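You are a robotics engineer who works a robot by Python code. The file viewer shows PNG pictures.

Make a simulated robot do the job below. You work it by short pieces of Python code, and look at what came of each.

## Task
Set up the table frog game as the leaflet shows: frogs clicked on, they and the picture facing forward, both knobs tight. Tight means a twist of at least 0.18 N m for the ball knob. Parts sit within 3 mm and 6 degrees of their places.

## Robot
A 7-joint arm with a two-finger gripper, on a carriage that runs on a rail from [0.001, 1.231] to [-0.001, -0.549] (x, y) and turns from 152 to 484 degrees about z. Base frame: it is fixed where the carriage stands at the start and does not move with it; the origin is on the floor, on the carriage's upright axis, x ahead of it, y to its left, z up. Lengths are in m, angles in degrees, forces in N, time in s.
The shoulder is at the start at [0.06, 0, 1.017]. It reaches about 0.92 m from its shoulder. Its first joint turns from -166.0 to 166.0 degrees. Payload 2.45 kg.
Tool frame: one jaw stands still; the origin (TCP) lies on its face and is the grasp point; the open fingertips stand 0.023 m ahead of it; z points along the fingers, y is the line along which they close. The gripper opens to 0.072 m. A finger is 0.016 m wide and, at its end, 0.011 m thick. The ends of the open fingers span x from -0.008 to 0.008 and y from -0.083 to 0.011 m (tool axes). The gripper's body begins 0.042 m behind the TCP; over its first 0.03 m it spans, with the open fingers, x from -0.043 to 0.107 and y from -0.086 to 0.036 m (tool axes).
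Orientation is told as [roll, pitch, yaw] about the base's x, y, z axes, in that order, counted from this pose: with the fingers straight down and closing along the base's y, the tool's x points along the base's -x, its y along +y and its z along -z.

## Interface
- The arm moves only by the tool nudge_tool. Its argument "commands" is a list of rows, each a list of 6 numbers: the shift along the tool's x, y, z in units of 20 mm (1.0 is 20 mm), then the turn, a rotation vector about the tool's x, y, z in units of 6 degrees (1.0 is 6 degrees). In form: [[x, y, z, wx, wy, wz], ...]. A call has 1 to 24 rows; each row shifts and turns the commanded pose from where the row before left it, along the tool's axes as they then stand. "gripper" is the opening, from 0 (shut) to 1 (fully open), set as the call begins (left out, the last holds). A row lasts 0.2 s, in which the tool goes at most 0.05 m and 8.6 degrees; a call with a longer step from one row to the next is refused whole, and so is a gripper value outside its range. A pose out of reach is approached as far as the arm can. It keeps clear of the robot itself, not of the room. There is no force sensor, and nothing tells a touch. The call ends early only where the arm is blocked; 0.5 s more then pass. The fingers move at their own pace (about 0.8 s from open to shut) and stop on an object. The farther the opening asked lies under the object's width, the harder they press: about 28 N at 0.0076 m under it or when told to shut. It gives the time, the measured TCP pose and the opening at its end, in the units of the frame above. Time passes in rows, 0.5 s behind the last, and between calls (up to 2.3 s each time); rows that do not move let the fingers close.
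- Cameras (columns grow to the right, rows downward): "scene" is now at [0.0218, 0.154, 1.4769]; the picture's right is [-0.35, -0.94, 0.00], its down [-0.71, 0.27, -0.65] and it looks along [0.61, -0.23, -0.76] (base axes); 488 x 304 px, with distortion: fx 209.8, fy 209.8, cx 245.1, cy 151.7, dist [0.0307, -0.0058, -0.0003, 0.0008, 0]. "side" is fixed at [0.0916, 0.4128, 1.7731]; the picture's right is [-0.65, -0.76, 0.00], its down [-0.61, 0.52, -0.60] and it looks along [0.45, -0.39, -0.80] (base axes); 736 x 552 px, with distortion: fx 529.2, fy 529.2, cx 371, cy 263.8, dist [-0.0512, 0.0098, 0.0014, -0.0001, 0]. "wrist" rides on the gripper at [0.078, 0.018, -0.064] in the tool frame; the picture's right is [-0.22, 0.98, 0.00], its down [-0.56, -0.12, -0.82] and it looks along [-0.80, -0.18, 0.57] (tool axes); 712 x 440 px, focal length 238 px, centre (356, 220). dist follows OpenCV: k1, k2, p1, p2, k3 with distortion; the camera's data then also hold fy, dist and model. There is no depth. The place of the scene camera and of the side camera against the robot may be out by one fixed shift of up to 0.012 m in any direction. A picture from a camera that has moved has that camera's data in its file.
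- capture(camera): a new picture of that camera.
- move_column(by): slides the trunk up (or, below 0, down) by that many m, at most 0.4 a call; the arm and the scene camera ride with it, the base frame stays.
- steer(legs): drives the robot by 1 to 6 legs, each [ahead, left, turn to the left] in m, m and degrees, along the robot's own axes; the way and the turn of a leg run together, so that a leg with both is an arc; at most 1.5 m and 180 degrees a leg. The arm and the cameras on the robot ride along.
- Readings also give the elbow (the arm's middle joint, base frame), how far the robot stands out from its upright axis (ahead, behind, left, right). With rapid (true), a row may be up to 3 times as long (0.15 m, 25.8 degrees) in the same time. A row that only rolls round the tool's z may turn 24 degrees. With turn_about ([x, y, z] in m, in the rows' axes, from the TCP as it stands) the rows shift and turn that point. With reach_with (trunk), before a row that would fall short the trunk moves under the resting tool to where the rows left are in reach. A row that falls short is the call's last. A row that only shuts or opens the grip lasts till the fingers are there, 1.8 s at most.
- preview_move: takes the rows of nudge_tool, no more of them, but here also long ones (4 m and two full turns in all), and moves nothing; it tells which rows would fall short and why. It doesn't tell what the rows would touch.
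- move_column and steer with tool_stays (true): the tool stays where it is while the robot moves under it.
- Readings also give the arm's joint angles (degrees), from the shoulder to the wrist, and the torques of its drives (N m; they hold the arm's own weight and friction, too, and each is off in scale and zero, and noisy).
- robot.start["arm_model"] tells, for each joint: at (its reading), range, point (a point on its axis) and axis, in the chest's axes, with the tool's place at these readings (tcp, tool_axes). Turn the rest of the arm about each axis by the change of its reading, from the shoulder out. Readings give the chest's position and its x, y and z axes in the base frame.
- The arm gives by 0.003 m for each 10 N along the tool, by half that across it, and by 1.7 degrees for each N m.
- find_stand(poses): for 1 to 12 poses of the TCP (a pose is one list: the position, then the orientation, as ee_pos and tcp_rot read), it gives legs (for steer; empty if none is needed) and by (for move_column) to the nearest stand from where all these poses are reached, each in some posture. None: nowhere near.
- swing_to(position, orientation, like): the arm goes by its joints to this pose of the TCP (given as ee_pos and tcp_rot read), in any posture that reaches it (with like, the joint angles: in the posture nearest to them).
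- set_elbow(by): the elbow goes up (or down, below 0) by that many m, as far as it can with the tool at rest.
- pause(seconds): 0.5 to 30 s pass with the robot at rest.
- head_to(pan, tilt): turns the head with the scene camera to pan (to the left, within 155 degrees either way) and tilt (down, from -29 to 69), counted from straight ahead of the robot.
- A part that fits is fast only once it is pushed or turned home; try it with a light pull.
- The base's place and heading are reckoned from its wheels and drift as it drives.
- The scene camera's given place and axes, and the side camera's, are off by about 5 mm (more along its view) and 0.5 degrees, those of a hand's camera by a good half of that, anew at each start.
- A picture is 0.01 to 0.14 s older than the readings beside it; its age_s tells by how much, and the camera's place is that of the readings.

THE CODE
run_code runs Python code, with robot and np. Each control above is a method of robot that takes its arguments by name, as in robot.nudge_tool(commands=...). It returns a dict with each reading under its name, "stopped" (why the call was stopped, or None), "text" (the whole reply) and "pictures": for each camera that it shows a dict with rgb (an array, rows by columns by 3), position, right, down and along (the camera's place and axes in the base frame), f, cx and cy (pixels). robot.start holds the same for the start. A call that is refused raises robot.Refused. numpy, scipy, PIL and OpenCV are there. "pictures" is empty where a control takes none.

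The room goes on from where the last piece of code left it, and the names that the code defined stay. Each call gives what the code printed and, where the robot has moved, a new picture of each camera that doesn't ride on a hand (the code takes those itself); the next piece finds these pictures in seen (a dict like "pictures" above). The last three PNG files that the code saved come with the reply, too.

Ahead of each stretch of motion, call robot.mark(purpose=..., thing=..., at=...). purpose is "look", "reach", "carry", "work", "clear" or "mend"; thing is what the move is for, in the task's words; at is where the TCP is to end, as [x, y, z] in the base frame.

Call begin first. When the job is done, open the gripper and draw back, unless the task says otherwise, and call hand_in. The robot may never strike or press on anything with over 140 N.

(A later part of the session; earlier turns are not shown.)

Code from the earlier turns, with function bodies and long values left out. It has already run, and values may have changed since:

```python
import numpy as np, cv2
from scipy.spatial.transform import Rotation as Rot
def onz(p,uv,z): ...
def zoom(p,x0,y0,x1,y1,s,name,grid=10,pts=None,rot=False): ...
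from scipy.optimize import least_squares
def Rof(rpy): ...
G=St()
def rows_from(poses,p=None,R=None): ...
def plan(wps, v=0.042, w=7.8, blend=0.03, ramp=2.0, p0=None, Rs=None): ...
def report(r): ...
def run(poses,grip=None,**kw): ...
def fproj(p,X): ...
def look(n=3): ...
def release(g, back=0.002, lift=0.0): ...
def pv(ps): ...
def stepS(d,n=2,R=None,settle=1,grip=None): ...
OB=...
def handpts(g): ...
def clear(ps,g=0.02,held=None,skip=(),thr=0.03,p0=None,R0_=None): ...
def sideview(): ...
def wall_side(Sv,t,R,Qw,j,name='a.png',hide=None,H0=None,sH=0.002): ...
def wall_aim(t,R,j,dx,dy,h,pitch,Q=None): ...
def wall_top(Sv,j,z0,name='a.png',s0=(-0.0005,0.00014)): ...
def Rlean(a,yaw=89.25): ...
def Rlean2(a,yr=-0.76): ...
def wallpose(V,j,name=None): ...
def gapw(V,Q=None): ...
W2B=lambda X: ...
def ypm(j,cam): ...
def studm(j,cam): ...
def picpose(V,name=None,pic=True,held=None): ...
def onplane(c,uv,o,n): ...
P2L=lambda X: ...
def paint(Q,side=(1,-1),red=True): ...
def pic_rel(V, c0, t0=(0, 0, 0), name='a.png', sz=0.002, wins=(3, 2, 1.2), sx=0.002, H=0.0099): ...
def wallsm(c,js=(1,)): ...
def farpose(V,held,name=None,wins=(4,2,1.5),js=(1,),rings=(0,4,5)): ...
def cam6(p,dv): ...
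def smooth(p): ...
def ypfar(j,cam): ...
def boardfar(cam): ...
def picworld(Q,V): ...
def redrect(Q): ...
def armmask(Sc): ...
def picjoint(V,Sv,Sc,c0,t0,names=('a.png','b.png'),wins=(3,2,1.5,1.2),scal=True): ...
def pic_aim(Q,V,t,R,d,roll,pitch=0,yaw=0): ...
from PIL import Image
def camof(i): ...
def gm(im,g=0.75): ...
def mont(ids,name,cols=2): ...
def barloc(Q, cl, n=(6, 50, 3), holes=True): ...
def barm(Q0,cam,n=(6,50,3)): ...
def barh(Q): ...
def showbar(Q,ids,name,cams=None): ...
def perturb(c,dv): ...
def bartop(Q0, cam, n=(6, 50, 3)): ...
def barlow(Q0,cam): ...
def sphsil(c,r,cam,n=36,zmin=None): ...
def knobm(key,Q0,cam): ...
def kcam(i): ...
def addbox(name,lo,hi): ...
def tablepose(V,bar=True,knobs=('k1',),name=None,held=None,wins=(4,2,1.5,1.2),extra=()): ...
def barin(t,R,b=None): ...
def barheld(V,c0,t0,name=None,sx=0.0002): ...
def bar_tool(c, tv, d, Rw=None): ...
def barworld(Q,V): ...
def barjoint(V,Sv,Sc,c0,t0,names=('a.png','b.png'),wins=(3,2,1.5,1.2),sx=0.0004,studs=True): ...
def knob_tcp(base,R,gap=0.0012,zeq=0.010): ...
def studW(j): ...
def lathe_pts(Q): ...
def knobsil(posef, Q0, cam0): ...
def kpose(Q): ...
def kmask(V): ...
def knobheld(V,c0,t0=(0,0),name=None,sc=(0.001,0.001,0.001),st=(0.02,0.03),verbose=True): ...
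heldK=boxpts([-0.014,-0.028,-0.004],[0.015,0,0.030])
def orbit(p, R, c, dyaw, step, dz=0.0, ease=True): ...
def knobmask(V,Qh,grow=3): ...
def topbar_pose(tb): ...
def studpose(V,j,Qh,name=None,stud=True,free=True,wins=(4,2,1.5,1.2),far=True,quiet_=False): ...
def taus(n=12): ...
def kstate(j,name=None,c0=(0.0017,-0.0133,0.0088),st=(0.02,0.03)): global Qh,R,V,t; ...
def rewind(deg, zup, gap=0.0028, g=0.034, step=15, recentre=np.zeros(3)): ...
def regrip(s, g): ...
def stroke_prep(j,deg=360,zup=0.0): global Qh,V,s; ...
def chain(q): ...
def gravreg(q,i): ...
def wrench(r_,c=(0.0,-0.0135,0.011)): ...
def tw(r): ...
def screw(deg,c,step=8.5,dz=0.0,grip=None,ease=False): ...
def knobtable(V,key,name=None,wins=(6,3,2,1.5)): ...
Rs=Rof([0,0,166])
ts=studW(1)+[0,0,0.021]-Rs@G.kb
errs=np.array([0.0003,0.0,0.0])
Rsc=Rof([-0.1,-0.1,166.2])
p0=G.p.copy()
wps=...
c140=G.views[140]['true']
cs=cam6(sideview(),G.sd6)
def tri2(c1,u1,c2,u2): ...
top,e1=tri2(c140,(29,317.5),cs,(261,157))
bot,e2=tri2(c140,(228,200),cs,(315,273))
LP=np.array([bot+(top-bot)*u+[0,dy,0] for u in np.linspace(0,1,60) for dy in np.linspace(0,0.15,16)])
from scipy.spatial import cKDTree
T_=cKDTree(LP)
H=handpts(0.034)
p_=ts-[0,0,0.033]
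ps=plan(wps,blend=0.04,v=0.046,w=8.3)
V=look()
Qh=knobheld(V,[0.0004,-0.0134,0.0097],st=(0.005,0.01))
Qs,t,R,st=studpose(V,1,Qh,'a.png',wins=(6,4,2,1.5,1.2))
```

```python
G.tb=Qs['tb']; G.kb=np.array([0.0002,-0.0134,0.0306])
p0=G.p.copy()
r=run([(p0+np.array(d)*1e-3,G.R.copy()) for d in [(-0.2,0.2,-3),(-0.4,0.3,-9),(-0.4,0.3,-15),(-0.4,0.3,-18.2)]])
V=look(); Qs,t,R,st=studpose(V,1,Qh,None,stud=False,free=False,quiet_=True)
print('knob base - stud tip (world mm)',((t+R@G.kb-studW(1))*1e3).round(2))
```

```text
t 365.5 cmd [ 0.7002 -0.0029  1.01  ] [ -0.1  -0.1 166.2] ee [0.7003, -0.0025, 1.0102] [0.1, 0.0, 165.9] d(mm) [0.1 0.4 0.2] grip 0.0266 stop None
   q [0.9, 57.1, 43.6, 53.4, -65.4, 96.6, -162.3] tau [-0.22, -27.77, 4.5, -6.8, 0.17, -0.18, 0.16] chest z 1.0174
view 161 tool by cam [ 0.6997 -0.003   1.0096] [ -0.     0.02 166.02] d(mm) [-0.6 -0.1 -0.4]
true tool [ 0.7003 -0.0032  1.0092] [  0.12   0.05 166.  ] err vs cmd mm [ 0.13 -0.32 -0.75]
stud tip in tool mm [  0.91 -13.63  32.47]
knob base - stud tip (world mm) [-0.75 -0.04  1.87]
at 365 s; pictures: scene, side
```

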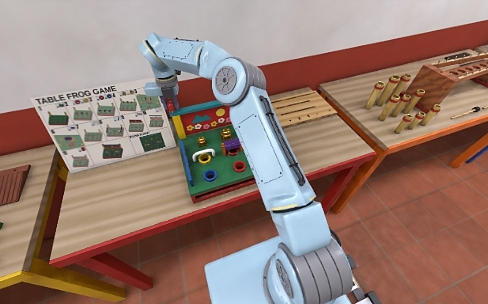

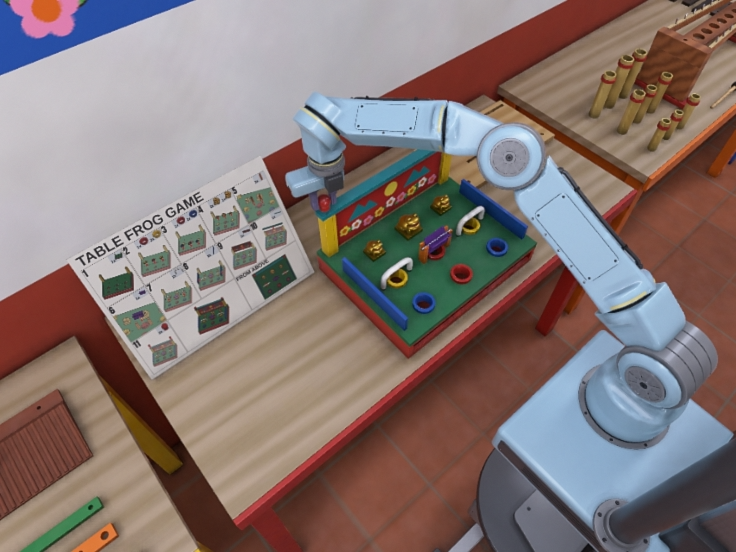

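```python
p0=G.p.copy()
r=run([(p0+np.array(d)*1e-3,G.R.copy()) for d in [(0.45,0,-0.8),(0.45,0,-3.0),(0.45,0,-5.5)]]); x,sd=wrench(r); print(x.round(2))
if x[2]>-3 and x[2]<3:
    r=stepS([0,0,-0.0034],n=2,settle=0); x,sd=wrench(r); print(x.round(2))
V=look(); Qh=knobheld(V,[0.0004,-0.0134,0.0097],st=(0.005,0.01)); Qs,t,R,st=studpose(V,1,Qh,None,stud=False,free=False,quiet_=True)
print('knob base - stud tip (world mm)',((t+R@G.kb-studW(1))*1e3).round(2))
```

```text
t 366.6 cmd [ 0.7007 -0.0029  1.0045] [ -0.1  -0.1 166.2] ee [0.7021, -0.0029, 1.0024] [0.1, 0.0, 165.7] d(mm) [ 1.4 -0.  -2.1] grip 0.0268 stop None
   q [1.1, 57.5, 43.6, 53.9, -65.2, 95.8, -161.7] tau [-1.01, -27.84, 4.57, -6.7, 0.18, 0.07, 0.16] chest z 1.0174
[-0.7   0.3  -0.5  -0.02  0.01  0.07]
t 367.1 cmd [ 0.7007 -0.0029  1.0011] [ -0.1  -0.1 166.2] ee [0.7021, -0.0028, 1.0023] [0.1, 0.1, 165.8] d(mm) [1.4 0.1 1.2] grip 0.0268 stop None
   q [1.0, 57.5, 43.6, 53.9, -65.2, 95.6, -161.6] tau [-0.85, -23.67, 3.31, -4.92, 0.27, -0.04, 0.11] chest z 1.0176
[-0.28  0.71 -7.33  0.03 -0.02  0.03]
view 162 tool by cam [ 0.7007 -0.0028  1.0039] [ -0.07   0.08 166.05] d(mm) [0.1 0.1 2.9]
knob n45 0.11
   c [  0.62 -13.42  10.28] +- [0.17 0.1  0.15]
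   t [1.84 0.73] +- [3.85 5.87]
base in tool mm [  0.63 -13.46  30.98] tilt deg [0.11 0.04]
true tool [ 0.7009 -0.0032  1.0032] [  0.02   0.13 166.03] err vs cmd mm [ 0.29 -0.3   2.11]
stud tip in tool mm [  0.31 -13.4   26.45]
knob base - stud tip (world mm) [-0.1   0.03 -4.15]
at 367 s; pictures: scene, side
```

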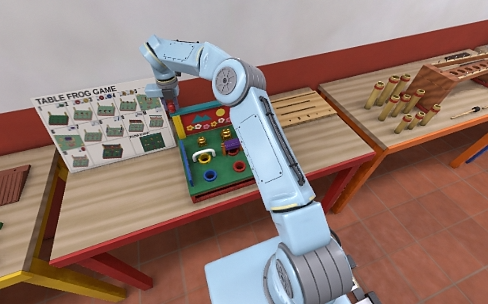

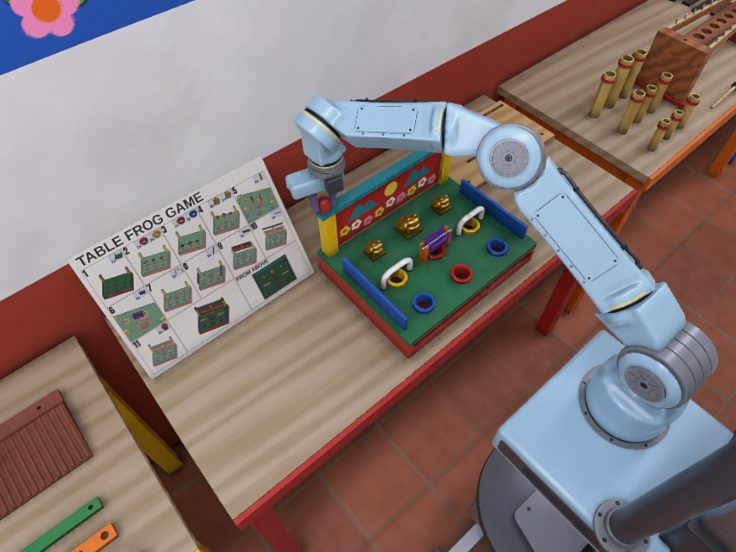

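```python
def screw(deg,c,step=8.5,ease=True):
    n=int(np.ceil(abs(deg)/step-1e-9)); w=np.ones(n)
    if ease and n>3: w=np.ones(n+1); w[0]=w[-1]=0.5
    w=w/w.sum(); r=robot.nudge_tool(commands=[[0.0,0.0,0.0,0.0,0.0,float(deg*u/6)] for u in w],turn_about=[float(x) for x in c])
    C=G.p+G.R@np.array(c); G.R=G.R@Rot.from_euler('z',deg,degrees=True).as_matrix(); G.p=C-G.R@np.array(c); report(r)
    if r['stopped'] or 'short' in r['text']: print(r['text'])
    return r
G.cax=np.array([0.0004,-0.0134,0.0])
print(robot.preview_move(commands=rows_from(orbit(G.p,G.R,G.cax,360,15,ease=False)))['text'])
robot.mark(purpose='work',thing='ball knob',at=(G.p-[0,0,0.003]).tolist())
r=screw(180,G.cax); tw(r)
if not r['stopped']: r=screw(180,G.cax); tw(r)
V=look(); Qh=knobheld(V,[0.0004,-0.0134,0.0100],st=(0.005,0.005)); Qs,t,R,s=studpose(V,1,Qh,None,stud=False,free=False,quiet_=True); print('gap %.2f'%((s[2]+0.0098-kpose(Qh)[0][2])*1e3))
```

```text
every row is in reach
t 372.1 cmd [0.7078 0.023  1.0011] [  0.1   0.1 -13.8] ee [0.7083, 0.0228, 1.0034] [0.0, -0.1, -13.8] d(mm) [ 0.5 -0.2  2.3] grip 0.0263 stop None
   q [-10.8, 55.9, 18.5, 47.6, -43.6, 93.6, 10.2] tau [-0.69, -26.08, 0.33, -6.68, -0.15, -0.02, 0.16] chest z 1.0171
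   twist 0.068 F [ 0.3 -0.5 -5.3]
t 376.9 cmd [ 0.7007 -0.0029  1.0011] [ -0.1  -0.1 166.2] ee [0.7005, -0.0017, 1.0035] [-0.1, 0.2, 165.9] d(mm) [-0.2  1.2  2.4] grip 0.0263 stop None
   q [-25.3, 53.5, -23.6, 54.3, -7.0, 89.7, 172.9] tau [-1.67, -25.65, -3.02, -6.85, 0.17, 0.08, 0.05] chest z 1.017
   twist 0.012 F [-0.9  0.6 -3.6]
view 163 tool by cam [ 0.7008 -0.002   1.0033] [ -0.14   0.22 166.22] d(mm) [0.1 0.9 2.3]
knob n46 0.11
   c [  0.64 -13.38  10.12] +- [0.14 0.08 0.13]
   t [ 1.21 -0.57] +- [3.61 4.22]
base in tool mm [  0.63 -13.41  30.82] tilt deg [ 0.07 -0.03]
true tool [ 0.7009 -0.0031  1.0019] [ -0.11   0.23 166.25] err vs cmd mm [ 0.28 -0.24  0.82]
stud tip in tool mm [  0.34 -13.28  25.2 ]
gap 4.18
at 377 s; pictures: scene, side
```

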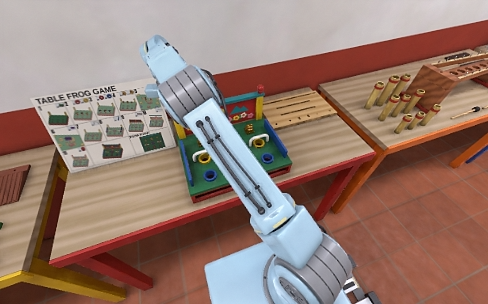

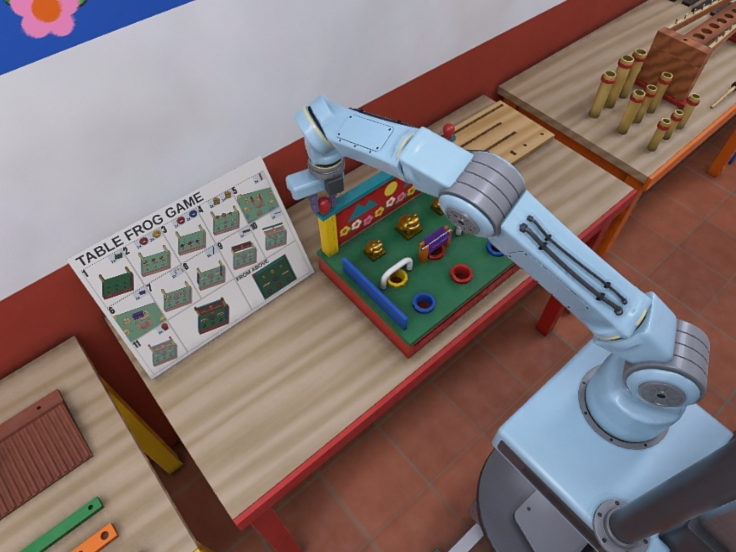

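```python
def regrip(s,g):
    C=G.p+G.R@np.array([s[0],s[1],0]); G.cax=np.array([s[0],-0.0135,0]); q=C-G.R@G.cax
    return run([(q,G.R.copy()),(q,G.R.copy())],g)
def stroke_prep(j,deg=360,zup=0.0,zc=0.009):
    global V,Qh,s
    r=rewind(deg,zup)
    V=look(); Qh=knobheld(V,(0.0,-0.0141,zc),st=(0.005,0.005),verbose=False,sc=(0.001,0.001,0.002)); Qs,t,R,s=studpose(V,j,Qh,None,stud=False,free=False,quiet_=True)
    b=kpose(Qh)[0]; print('knob base',(b*1e3).round(2),'gap to bar %.2f'%((s[2]+0.0098-b[2])*1e3))
    return 0.5*(s+b) if np.linalg.norm((s-b)[:2])<0.0007 else s
def full_turn(j,deg,zc):
    s_=stroke_prep(j,deg,zc=zc)
    if abs(s_[0])>0.0015 or abs(s_[1]+0.014)>0.0015: print('off centre'); return None
    r=regrip(s_,0.0238); tw(r)
    for dd in (180,180):
        r=screw(dd,G.cax); T=tw(r)
        if r['stopped'] or 'short' in r['text']: return None
    return T
T=full_turn(1,364,0.0086)
if T is not None and T<0.15: T=full_turn(1,360,0.0096)
V=look(); Qh=knobheld(V,[0.0,-0.0135,0.0100],st=(0.005,0.005)); Qs,t,R,s=studpose(V,1,Qh,None,stud=False,free=False,quiet_=True); print('gap %.2f'%((s[2]+0.0098-kpose(Qh)[0][2])*1e3))
```

```text
t 378.0 cmd [ 0.7003 -0.006   1.001 ] [ -0.1  -0.1 166.2] ee [0.7, -0.0056, 1.0015] [-0.1, 0.2, 165.8] d(mm) [-0.3  0.4  0.5] grip 0.0333 stop None
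   q [-26.2, 53.5, -26.1, 55.2, -4.9, 89.5, 171.7] tau [-1.02, -27.82, -3.45, -7.65, 0.27, -0.06, 0.14] chest z 1.0165
t 383.3 cmd [ 0.6974 -0.005   1.0011] [ -0.1  -0.1 155.6] ee [0.6991, -0.0056, 0.9998] [0.1, 0.3, 155.4] d(mm) [ 1.7 -0.6 -1.3] grip 0.0333 stop None
   q [-0.7, 55.2, 36.7, 55.9, -57.8, 91.7, -151.8] tau [-0.78, -27.35, 3.4, -7.61, 0.14, -0.07, 0.12] chest z 1.0161
t 384.4 cmd [ 0.7018 -0.0039  1.0011] [ -0.1  -0.1 170.2] ee [0.7025, -0.0033, 1.0006] [0.1, 0.3, 169.7] d(mm) [ 0.7  0.6 -0.5] grip 0.0333 stop None
   q [-0.7, 56.2, 37.8, 54.2, -59.5, 93.0, -166.6] tau [-3.0, -28.11, 4.93, -6.74, 0.61, -0.11, 0.14] chest z 1.0161
view 164 tool by cam [ 0.7015 -0.0033  1.0003] [ -0.06   0.36 170.04] d(mm) [-0.3  0.6 -0.7]
true tool [ 0.7019 -0.0037  1.0002] [  0.09   0.41 169.98] err vs cmd mm [ 0.06  0.15 -0.8 ]
stud tip in tool mm [  0.09 -13.71  23.53]
knob base [  0.1  -14.01  29.56] gap to bar 3.77
t 385.3 cmd [ 0.7019 -0.0035  1.0011] [ -0.1  -0.1 170.2] ee [0.7025, -0.0028, 1.0007] [0.1, 0.2, 169.7] d(mm) [ 0.6  0.7 -0.4] grip 0.0266 stop None
   q [-0.9, 56.3, 37.7, 53.9, -59.5, 93.3, -166.7] tau [-1.85, -28.22, 5.35, -7.07, 0.45, -0.32, 0.09] chest z 1.0161
   twist -0.073 F [1.1 2.8 0.1]
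t 390.2 cmd [0.7067 0.0231 1.0011] [ 0.1  0.1 -9.8] ee [0.7079, 0.0245, 1.0007] [-0.2, 0.0, -10.4] d(mm) [ 1.2  1.4 -0.4] grip 0.0266 stop None
   q [-14.6, 55.2, 8.4, 48.1, -34.7, 92.2, 3.7] tau [-2.25, -28.74, 0.78, -9.08, 0.39, -0.14, 0.12] chest z 1.0162
   twist 0.049 F [ 1.5  2.9 -0.4]
t 395.1 cmd [ 0.7019 -0.0035  1.0011] [ -0.1  -0.1 170.2] ee [0.7035, -0.0033, 1.0008] [0.2, -0.1, 169.9] d(mm) [ 1.6  0.2 -0.3] grip 0.0266 stop None
   q [-26.8, 54.7, -27.8, 53.6, -4.1, 91.2, 166.8] tau [-2.2, -28.42, -2.89, -8.43, 0.82, 0.18, 0.12] chest z 1.0174
   twist 0.092 F [0.3 3.  0.3]
t 396.3 cmd [ 0.7015 -0.0065  1.001 ] [ -0.1  -0.1 170.2] ee [0.7017, -0.0045, 1.0004] [0.1, -0.1, 169.9] d(mm) [ 0.2  2.  -0.6] grip 0.034 stop None
   q [-26.7, 54.4, -27.9, 54.2, -3.9, 90.8, 166.7] tau [-0.47, -28.37, -3.93, -7.42, 0.09, -0.02, 0.07] chest z 1.0174
t 401.5 cmd [ 0.7019 -0.0041  1.0011] [ -0.1  -0.1 170.2] ee [0.7028, -0.0036, 0.9996] [-0.2, -0.1, 170.3] d(mm) [ 0.9  0.5 -1.5] grip 0.034 stop None
   q [-1.4, 55.9, 35.8, 54.0, -57.2, 92.7, -168.0] tau [-1.5, -27.59, 3.8, -8.11, 0.27, -0.01, 0.18] chest z 1.0171
view 165 tool by cam [ 0.6999 -0.0036  1.0003] [ -0.26  -0.13 170.48] d(mm) [-2.   0.5 -0.8]
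true tool [ 0.7015 -0.0037  0.9994] [ -0.15  -0.05 170.46] err vs cmd mm [-0.36  0.38 -1.61]
stud tip in tool mm [  0.75 -13.71  22.78]
knob base [  1.   -13.9   29.44] gap to bar 3.14
t 402.6 cmd [ 0.7019 -0.0038  1.0011] [ -0.1  -0.1 170.2] ee [0.7029, -0.0031, 0.9996] [-0.1, 0.2, 169.8] d(mm) [ 1.   0.7 -1.5] grip 0.027 stop None
   q [-1.5, 55.9, 35.6, 54.1, -57.2, 92.5, -167.4] tau [-1.9, -27.97, 4.38, -8.0, 0.35, -0.45, 0.09] chest z 1.0171
   twist -0.076 F [2.2 2.6 0. ]
t 407.7 cmd [0.7083 0.0225 1.0011] [ 0.1  0.1 -9.8] ee [0.7084, 0.0228, 1.0004] [0.0, 0.0, -10.0] d(mm) [ 0.1  0.3 -0.7] grip 0.027 stop None
   q [-14.8, 55.3, 7.6, 47.8, -34.1, 92.3, 2.7] tau [-0.65, -30.4, 0.0, -9.92, -0.14, -0.62, 0.14] chest z 1.0161
   twist 0.097 F [4.1 1.2 1.3]
t 412.8 cmd [ 0.7019 -0.0038  1.0011] [ -0.1  -0.1 170.2] ee [0.7015, -0.0029, 0.9991] [0.1, -0.1, 170.0] d(mm) [-0.4  0.9 -2. ] grip 0.027 stop None
   q [-26.6, 54.5, -27.1, 53.8, -4.6, 90.8, 167.2] tau [-0.73, -30.03, -3.7, -10.26, 0.5, -0.68, 0.12] chest z 1.0162
   twist 0.010 F [5.3 1.9 2.7]
view 166 tool by cam [ 0.7004 -0.0034  1.0003] [  0.09  -0.05 170.08] d(mm) [-1.5  0.4 -0.7]
knob n41 0.11
   c [  1.06 -13.56   9.51] +- [0.15 0.09 0.15]
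   t [0.45 0.37] +- [3.54 4.21]
base in tool mm [  1.07 -13.57  30.21] tilt deg [0.03 0.02]
true tool [ 0.7015 -0.0034  0.9995] [  0.12   0.   170.02] err vs cmd mm [-0.43  0.45 -1.56]
stud tip in tool mm [  0.71 -13.46  22.76]
gap 2.35
at 413 s; pictures: scene, side
```

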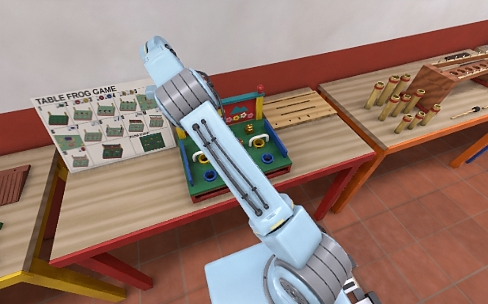

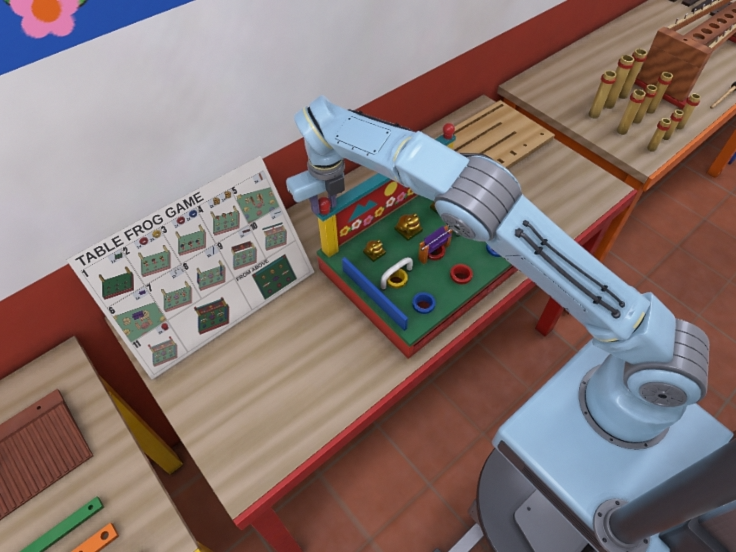

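```python
T=full_turn(1,360,0.0096)
V=look(); Qh=knobheld(V,[0.0,-0.0135,0.0105],st=(0.005,0.005)); Qs,t,R,s=studpose(V,1,Qh,'a.png',stud=False,free=False,quiet_=True); print('gap %.2f'%((s[2]+0.0098-kpose(Qh)[0][2])*1e3))
```

```text
t 414.0 cmd [ 0.7023 -0.0069  1.001 ] [ -0.1  -0.1 170.2] ee [0.7028, -0.0053, 1.0011] [0.0, -0.1, 170.0] d(mm) [0.5 1.6 0.1] grip 0.0336 stop None
   q [-26.3, 54.4, -27.2, 53.8, -4.5, 90.9, 166.9] tau [-0.76, -28.41, -3.5, -7.77, 0.12, 0.0, 0.07] chest z 1.0163
t 419.4 cmd [ 0.7027 -0.0045  1.001 ] [ -0.1  -0.1 170.2] ee [0.7028, -0.0036, 1.0001] [0.2, 0.3, 170.1] d(mm) [ 0.1  0.9 -0.9] grip 0.0336 stop None
   q [-1.2, 56.1, 36.7, 53.7, -58.5, 93.3, -167.6] tau [-0.9, -28.21, 3.66, -7.72, 0.17, -0.03, 0.12] chest z 1.015
view 167 tool by cam [ 0.7029 -0.0042  1.    ] [  0.07   0.25 170.23] d(mm) [ 0.2  0.3 -1. ]
true tool [ 0.7027 -0.004   1.0001] [  0.08   0.33 170.25] err vs cmd mm [-0.03  0.53 -0.98]
stud tip in tool mm [ -0.63 -13.89  23.34]
knob base [ -0.5  -14.04  31.12] gap to bar 2.02
t 420.2 cmd [ 0.7028 -0.0041  1.001 ] [ -0.1  -0.1 170.2] ee [0.7029, -0.0032, 1.0002] [0.2, 0.3, 170.0] d(mm) [ 0.1  0.9 -0.8] grip 0.0268 stop None
   q [-1.3, 56.1, 36.6, 53.6, -58.5, 93.3, -167.5] tau [-0.63, -28.36, 3.92, -7.32, 0.25, -0.12, 0.1] chest z 1.015
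   twist -0.044 F [0.1 0.5 0.1]
t 425.3 cmd [0.7063 0.0227 1.0011] [ 0.1  0.1 -9.8] ee [0.7065, 0.0242, 0.9981] [-0.2, 0.3, -10.0] d(mm) [ 0.2  1.5 -3. ] grip 0.0268 stop None
   q [-13.9, 55.2, 10.0, 48.4, -35.9, 92.3, 3.7] tau [-0.64, -30.54, 0.09, -9.22, -0.3, -0.43, 0.07] chest z 1.0181
   twist -0.003 F [2.5 0.1 1.2]
t 430.2 cmd [ 0.7028 -0.0041  1.001 ] [ -0.1  -0.1 170.2] ee [0.7035, -0.0034, 1.0004] [0.0, -0.1, 170.3] d(mm) [ 0.7  0.7 -0.6] grip 0.0268 stop None
   q [-26.5, 54.6, -27.3, 53.6, -4.3, 90.9, 166.6] tau [-2.22, -29.91, -3.6, -8.92, 0.41, 0.28, 0.1] chest z 1.0183
   twist 0.067 F [-1.5  1.4  3.1]
view 168 tool by cam [ 0.7022 -0.0027  0.9999] [ -0.1   -0.1  170.42] d(mm) [-0.6  1.4 -1.2]
knob n40 0.08
   c [ -0.27 -13.58  10.52] +- [0.18 0.11 0.2 ]
   t [1.53 0.44] +- [3.66 4.2 ]
base in tool mm [ -0.26 -13.61  31.22] tilt deg [0.09 0.03]
true tool [ 0.7028 -0.0035  0.9992] [  0.06   0.   170.59] err vs cmd mm [-0.02  0.6  -1.89]
stud tip in tool mm [ -0.42 -13.35  22.44]
gap 1.02
at 430 s; pictures: scene, side, a.png, za.png
```

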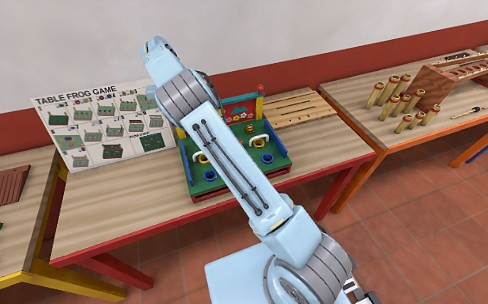

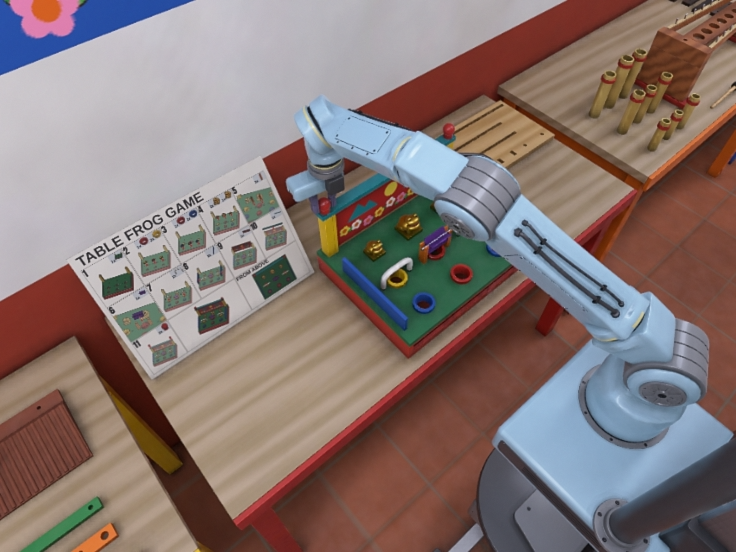

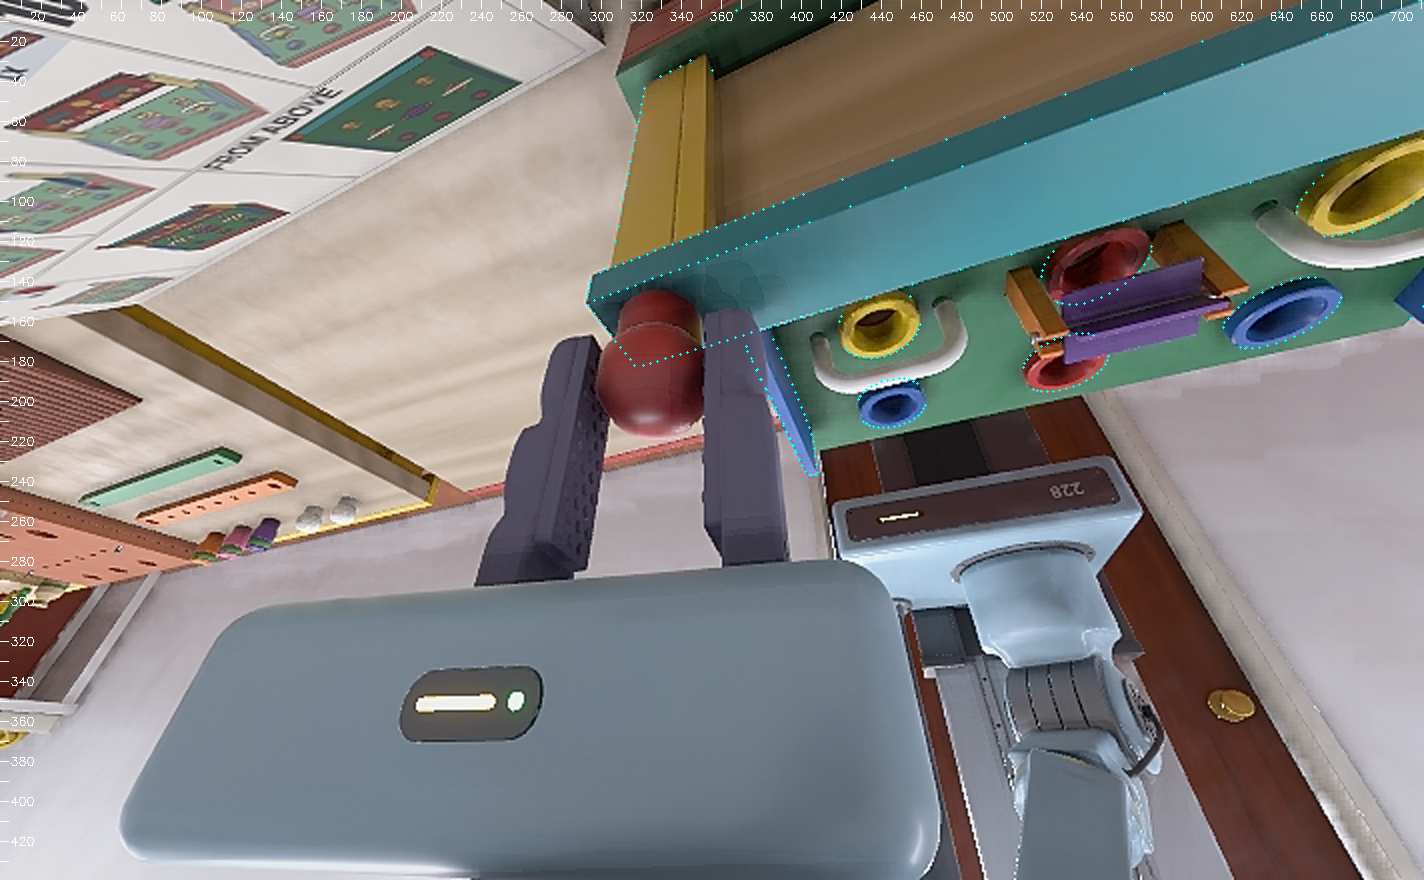

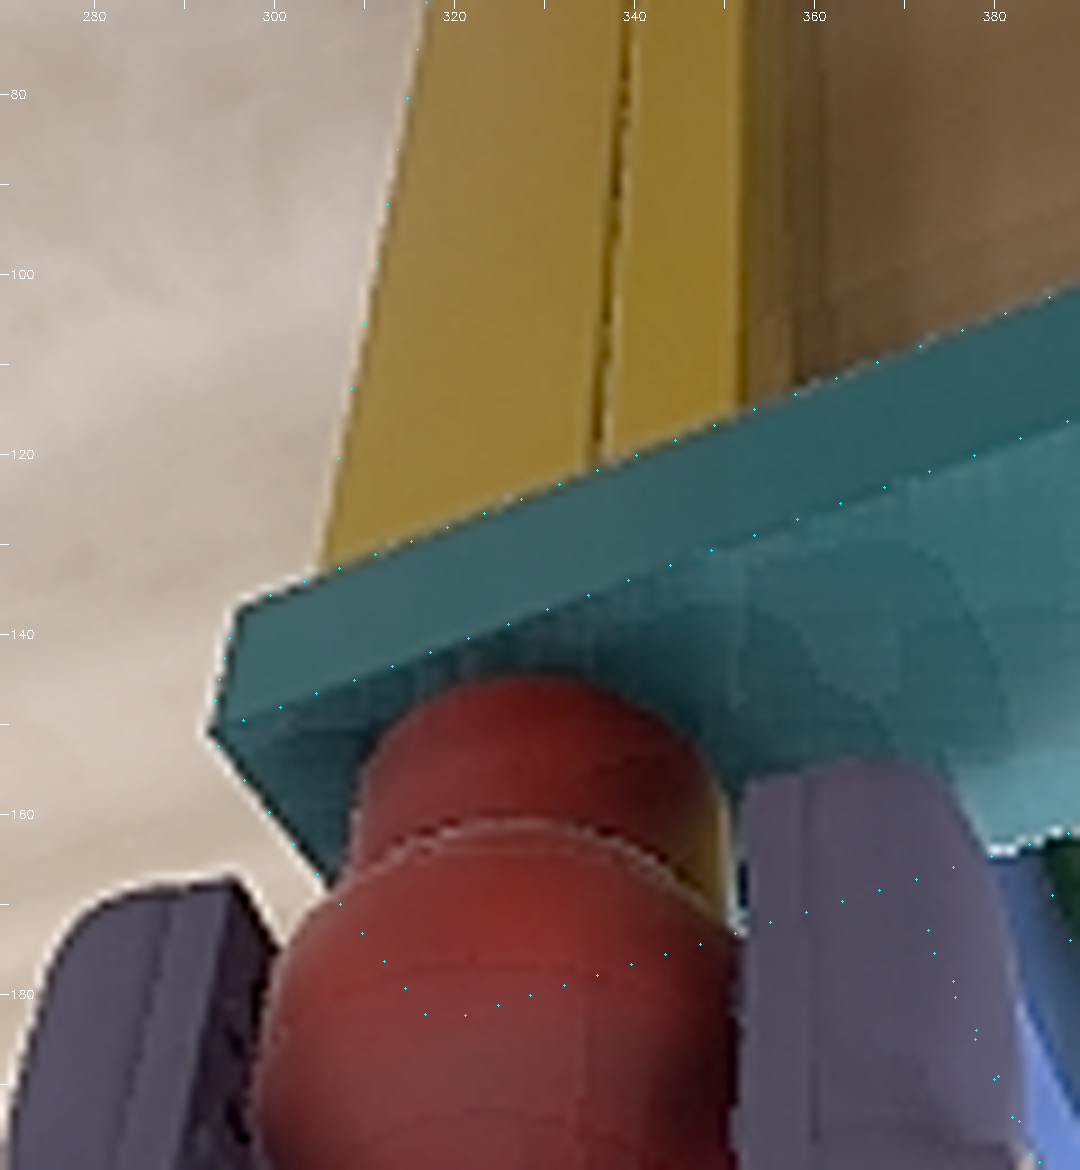

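```python
s_=stroke_prep(1,360,zup=-0.0008,zc=0.0105)
r=regrip(s_,0.017); tw(r); tot=0
for dd in (85,68,51,51,51,51):
    r=screw(dd,G.cax,ease=False); T=tw(r); tot+=dd
    if T>0.17 or r['stopped']: break
print(tot)
V=look(); Qh=knobheld(V,[0.0,-0.0135,0.0108],st=(0.005,0.005)); Qs,t,R,s=studpose(V,1,Qh,None,stud=False,free=False,quiet_=True); print('gap %.2f'%((s[2]+0.0098-kpose(Qh)[0][2])*1e3))
```

```text
t 431.5 cmd [ 0.7017 -0.007   1.0002] [ -0.1  -0.1 170.2] ee [0.7014, -0.0064, 1.0002] [0.0, -0.1, 170.3] d(mm) [-0.3  0.6 -0. ] grip 0.0341 stop None
   q [-26.5, 54.3, -27.4, 54.4, -4.1, 90.4, 166.5] tau [-0.4, -27.58, -3.7, -7.49, 0.18, 0.04, 0.02] chest z 1.0183
t 436.9 cmd [ 0.7021 -0.0046  1.0002] [ -0.1  -0.1 170.2] ee [0.7021, -0.0039, 1.0005] [-0.1, 0.0, 170.6] d(mm) [-0.   0.7  0.3] grip 0.0341 stop None
   q [-0.9, 56.1, 37.2, 54.0, -58.7, 93.2, -167.7] tau [-0.54, -28.05, 3.85, -7.25, 0.19, -0.12, 0.1] chest z 1.0165
view 169 tool by cam [ 0.7016 -0.0019  0.9989] [ -0.14   0.08 170.56] d(mm) [-0.5  2.7 -1.3]
true tool [ 0.7016 -0.0038  0.9992] [ -0.01   0.12 170.63] err vs cmd mm [-0.5   0.82 -1.07]
stud tip in tool mm [  0.63 -13.78  22.48]
knob base [  0.79 -13.99  31.21] gap to bar 1.06
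t 437.8 cmd [ 0.7022 -0.0042  1.0002] [ -0.1  -0.1 170.2] ee [0.703, -0.0033, 0.999] [-0.1, -0.1, 169.8] d(mm) [ 0.8  0.9 -1.2] grip 0.0263 stop None
   q [-1.0, 56.1, 37.1, 54.0, -58.6, 93.2, -167.2] tau [0.61, -27.79, 2.94, -7.26, -0.2, -0.16, 0.08] chest z 1.0165
   twist -0.077 F [ 0.5 -1.7 -0.8]
t 440.4 cmd [0.6918 0.0108 1.0003] [ 0.1 -0.1 85.2] ee [0.6925, 0.0137, 1.0006] [-0.1, 0.0, 85.4] d(mm) [0.7 2.9 0.3] grip 0.0263 stop None
   q [-6.2, 53.0, 25.9, 56.5, -47.3, 88.7, -83.3] tau [-0.2, -28.53, 1.74, -8.86, -0.24, -0.23, 0.19] chest z 1.0166
   twist 0.067 F [ 1.  -0.6  0.4]
t 442.4 cmd [0.7019 0.0221 1.0003] [ 0.1  0.  17.2] ee [0.7025, 0.0239, 0.9997] [-0.1, -0.2, 17.5] d(mm) [ 0.6  1.8 -0.6] grip 0.0263 stop None
   q [-11.8, 54.3, 15.4, 51.1, -39.6, 90.3, -20.4] tau [-0.14, -29.05, 0.38, -7.82, -0.05, 0.01, 0.23] chest z 1.017
   twist 0.134 F [-0.  -0.5 -1.3]
t 444.0 cmd [0.7133 0.0198 1.0003] [  0.1   0.1 -33.8] ee [0.7149, 0.0203, 0.9998] [-0.1, 0.0, -33.6] d(mm) [ 1.6  0.5 -0.5] grip 0.0263 stop None
   q [-15.5, 56.4, 5.0, 45.5, -32.4, 93.7, 24.3] tau [-1.71, -29.37, 0.19, -8.72, 0.42, 0.12, 0.31] chest z 1.017
   twist 0.222 F [ 0.7  2.1 -0.1]
204
view 170 tool by cam [0.7135 0.0193 1.0011] [ -0.18   0.05 -33.53] d(mm) [ 0.2 -0.5  0.8]
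knob n48 0.11
   c [  2.43 -13.6   11.23] +- [0.14 0.08 0.14]
   t [-3.18  0.17] +- [3.44 4.27]
base in tool mm [  2.43 -13.53  31.93] tilt deg [-0.18  0.01]
true tool [0.7135 0.0203 0.9995] [ -0.05  -0.14 -33.47] err vs cmd mm [ 0.17  0.48 -0.81]
stud tip in tool mm [  1.67 -13.71  22.78]
gap 0.65
at 444 s; pictures: scene, side
```

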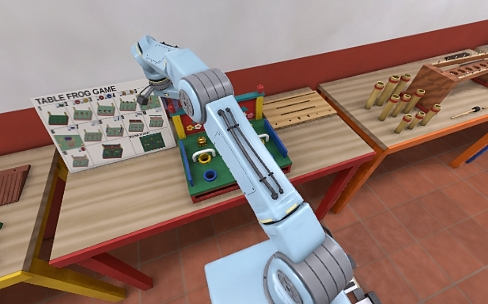

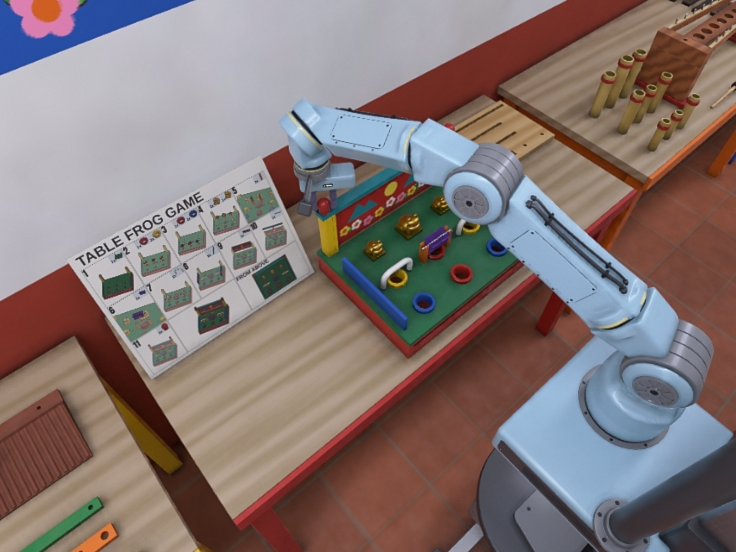

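```python
G.cax=np.array([0.0018,-0.0134,0.0])
for k in range(3):
    r=screw(17,G.cax,ease=False); T=tw(r)
    if T>0.28 or r['stopped']: break
V=look(); Qh=knobheld(V,[0.002,-0.0135,0.0112],st=(0.005,0.005)); Qs,t,R,s=studpose(V,1,Qh,None,stud=False,free=False,quiet_=True); print('gap %.2f'%((s[2]+0.0098-kpose(Qh)[0][2])*1e3))
```

```text
t 444.7 cmd [0.7159 0.0167 1.0003] [  0.    0.1 -50.8] ee [0.7165, 0.0167, 0.9994] [-0.2, 0.2, -50.5] d(mm) [ 0.6 -0.  -0.9] grip 0.0263 stop None
   q [-16.4, 56.8, 1.6, 44.5, -29.8, 94.4, 39.4] tau [-0.96, -29.57, -0.37, -8.42, 0.25, -0.14, 0.31] chest z 1.017
   twist 0.230 F [ 2.1  1.5 -0.7]
t 445.5 cmd [0.7174 0.0131 1.0003] [ -0.    0.1 -67.8] ee [0.7179, 0.0148, 0.9998] [-0.2, 0.0, -67.5] d(mm) [ 0.5  1.7 -0.5] grip 0.0268 stop None
   q [-17.2, 57.0, -1.8, 43.9, -27.1, 94.9, 54.5] tau [-1.57, -29.16, -0.41, -8.94, 0.41, -0.34, 0.4] chest z 1.017
   twist 0.303 F [ 4.1  2.8 -0.9]
view 171 tool by cam [0.7171 0.0147 1.0006] [ -0.29  -0.01 -67.27] d(mm) [-0.3  1.7  0.3]
knob n48 0.11
   c [  2.27 -13.46  10.89] +- [0.14 0.09 0.14]
   t [-2.02 -3.1 ] +- [3.6  4.31]
base in tool mm [  2.21 -13.42  31.59] tilt deg [-0.12 -0.18]
true tool [0.7177 0.0136 0.9993] [ -0.32  -0.05 -67.24] err vs cmd mm [ 0.26  0.57 -0.99]
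stud tip in tool mm [  1.5  -13.5   22.65]
gap 0.85
at 445 s; pictures: scene, side
```

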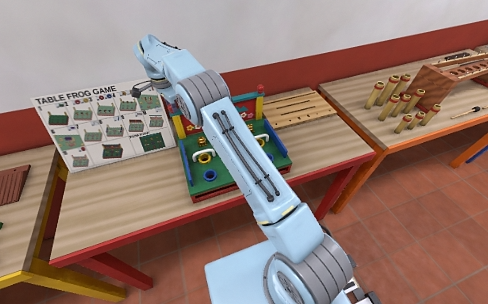

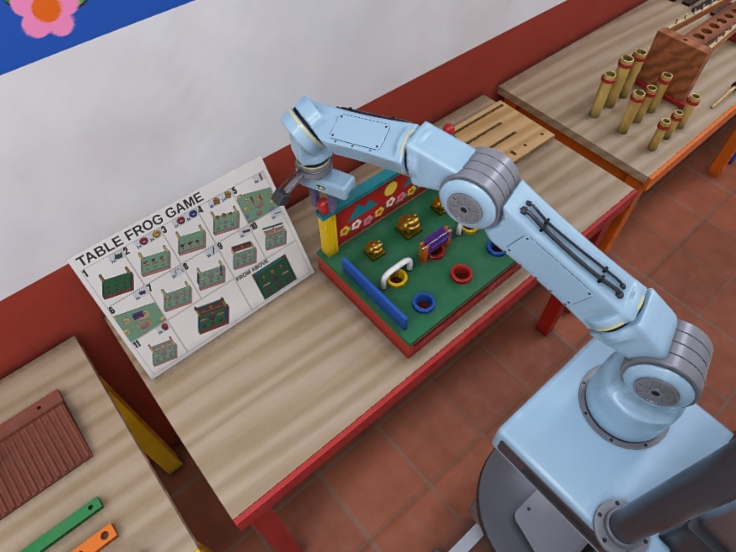

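```python
addbox('knobL',studW(1)+[-.014,-.014,-.01],studW(1)+[.014,.014,.024])
q=G.p+G.R@np.array([0,0.003,0]); end=np.array([0.50,0.06,1.12])
ps=plan([(q+[0,0,0.06],G.R),(end,G.R)],p0=q,blend=0.03); pv([(q,G.R)]+ps); clear(ps,0.045,p0=q,thr=0.03,skip=('leaflet',))
robot.mark(purpose='clear',thing='ball knob',at=end.tolist())
r=release(0.045,back=0.003,lift=0.0)
r=run(plan([(G.p+[0,0,0.06],G.R),(end,G.R)],blend=0.03),0.072)
V=look(8); Image.fromarray(cv2.resize(gm(V['rgb']),None,fx=2,fy=2,interpolation=cv2.INTER_CUBIC)[::-1,::-1]).save('w.png')
Sv=sideview(); zoom(gm(Sv['rgb']),300,110,550,370,5,'a.png');
```

```text
every row is in reach
clear: fingers-knobL 0mm@0, fingers-studL 13mm@0, fingers-topbar 14mm@0, fingers-ypL 26mm@0, fingers-picture 30mm@0
t 446.6 cmd [0.7202 0.0142 1.0003] [ -0.    0.1 -67.8] ee [0.7208, 0.017, 1.0008] [0.1, -0.3, -68.0] d(mm) [0.6 2.8 0.5] grip 0.0443 stop None
   q [-17.5, 57.5, -2.0, 43.0, -27.2, 95.1, 55.1] tau [-0.43, -29.44, -0.77, -8.02, 0.05, 0.04, 0.12] chest z 1.017
t 448.9 cmd [0.5  0.06 1.12] [ -0.    0.1 -67.8] ee [0.4989, 0.0612, 1.1173] [0.0, -0.1, -67.9] d(mm) [-1.1  1.2 -2.7] grip 0.0714 stop None
   q [-28.9, 21.6, 0.1, 89.3, -23.5, 81.8, 73.1] tau [-0.93, -18.4, -0.56, -7.93, -0.03, 0.22, 0.09] chest z 1.0166
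view 172 tool by cam [0.4994 0.0609 1.1185] [ -0.14  -0.09 -67.78] d(mm) [-0.6  0.9 -1.5]
at 449 s; pictures: scene, side, w.png, a.png
```

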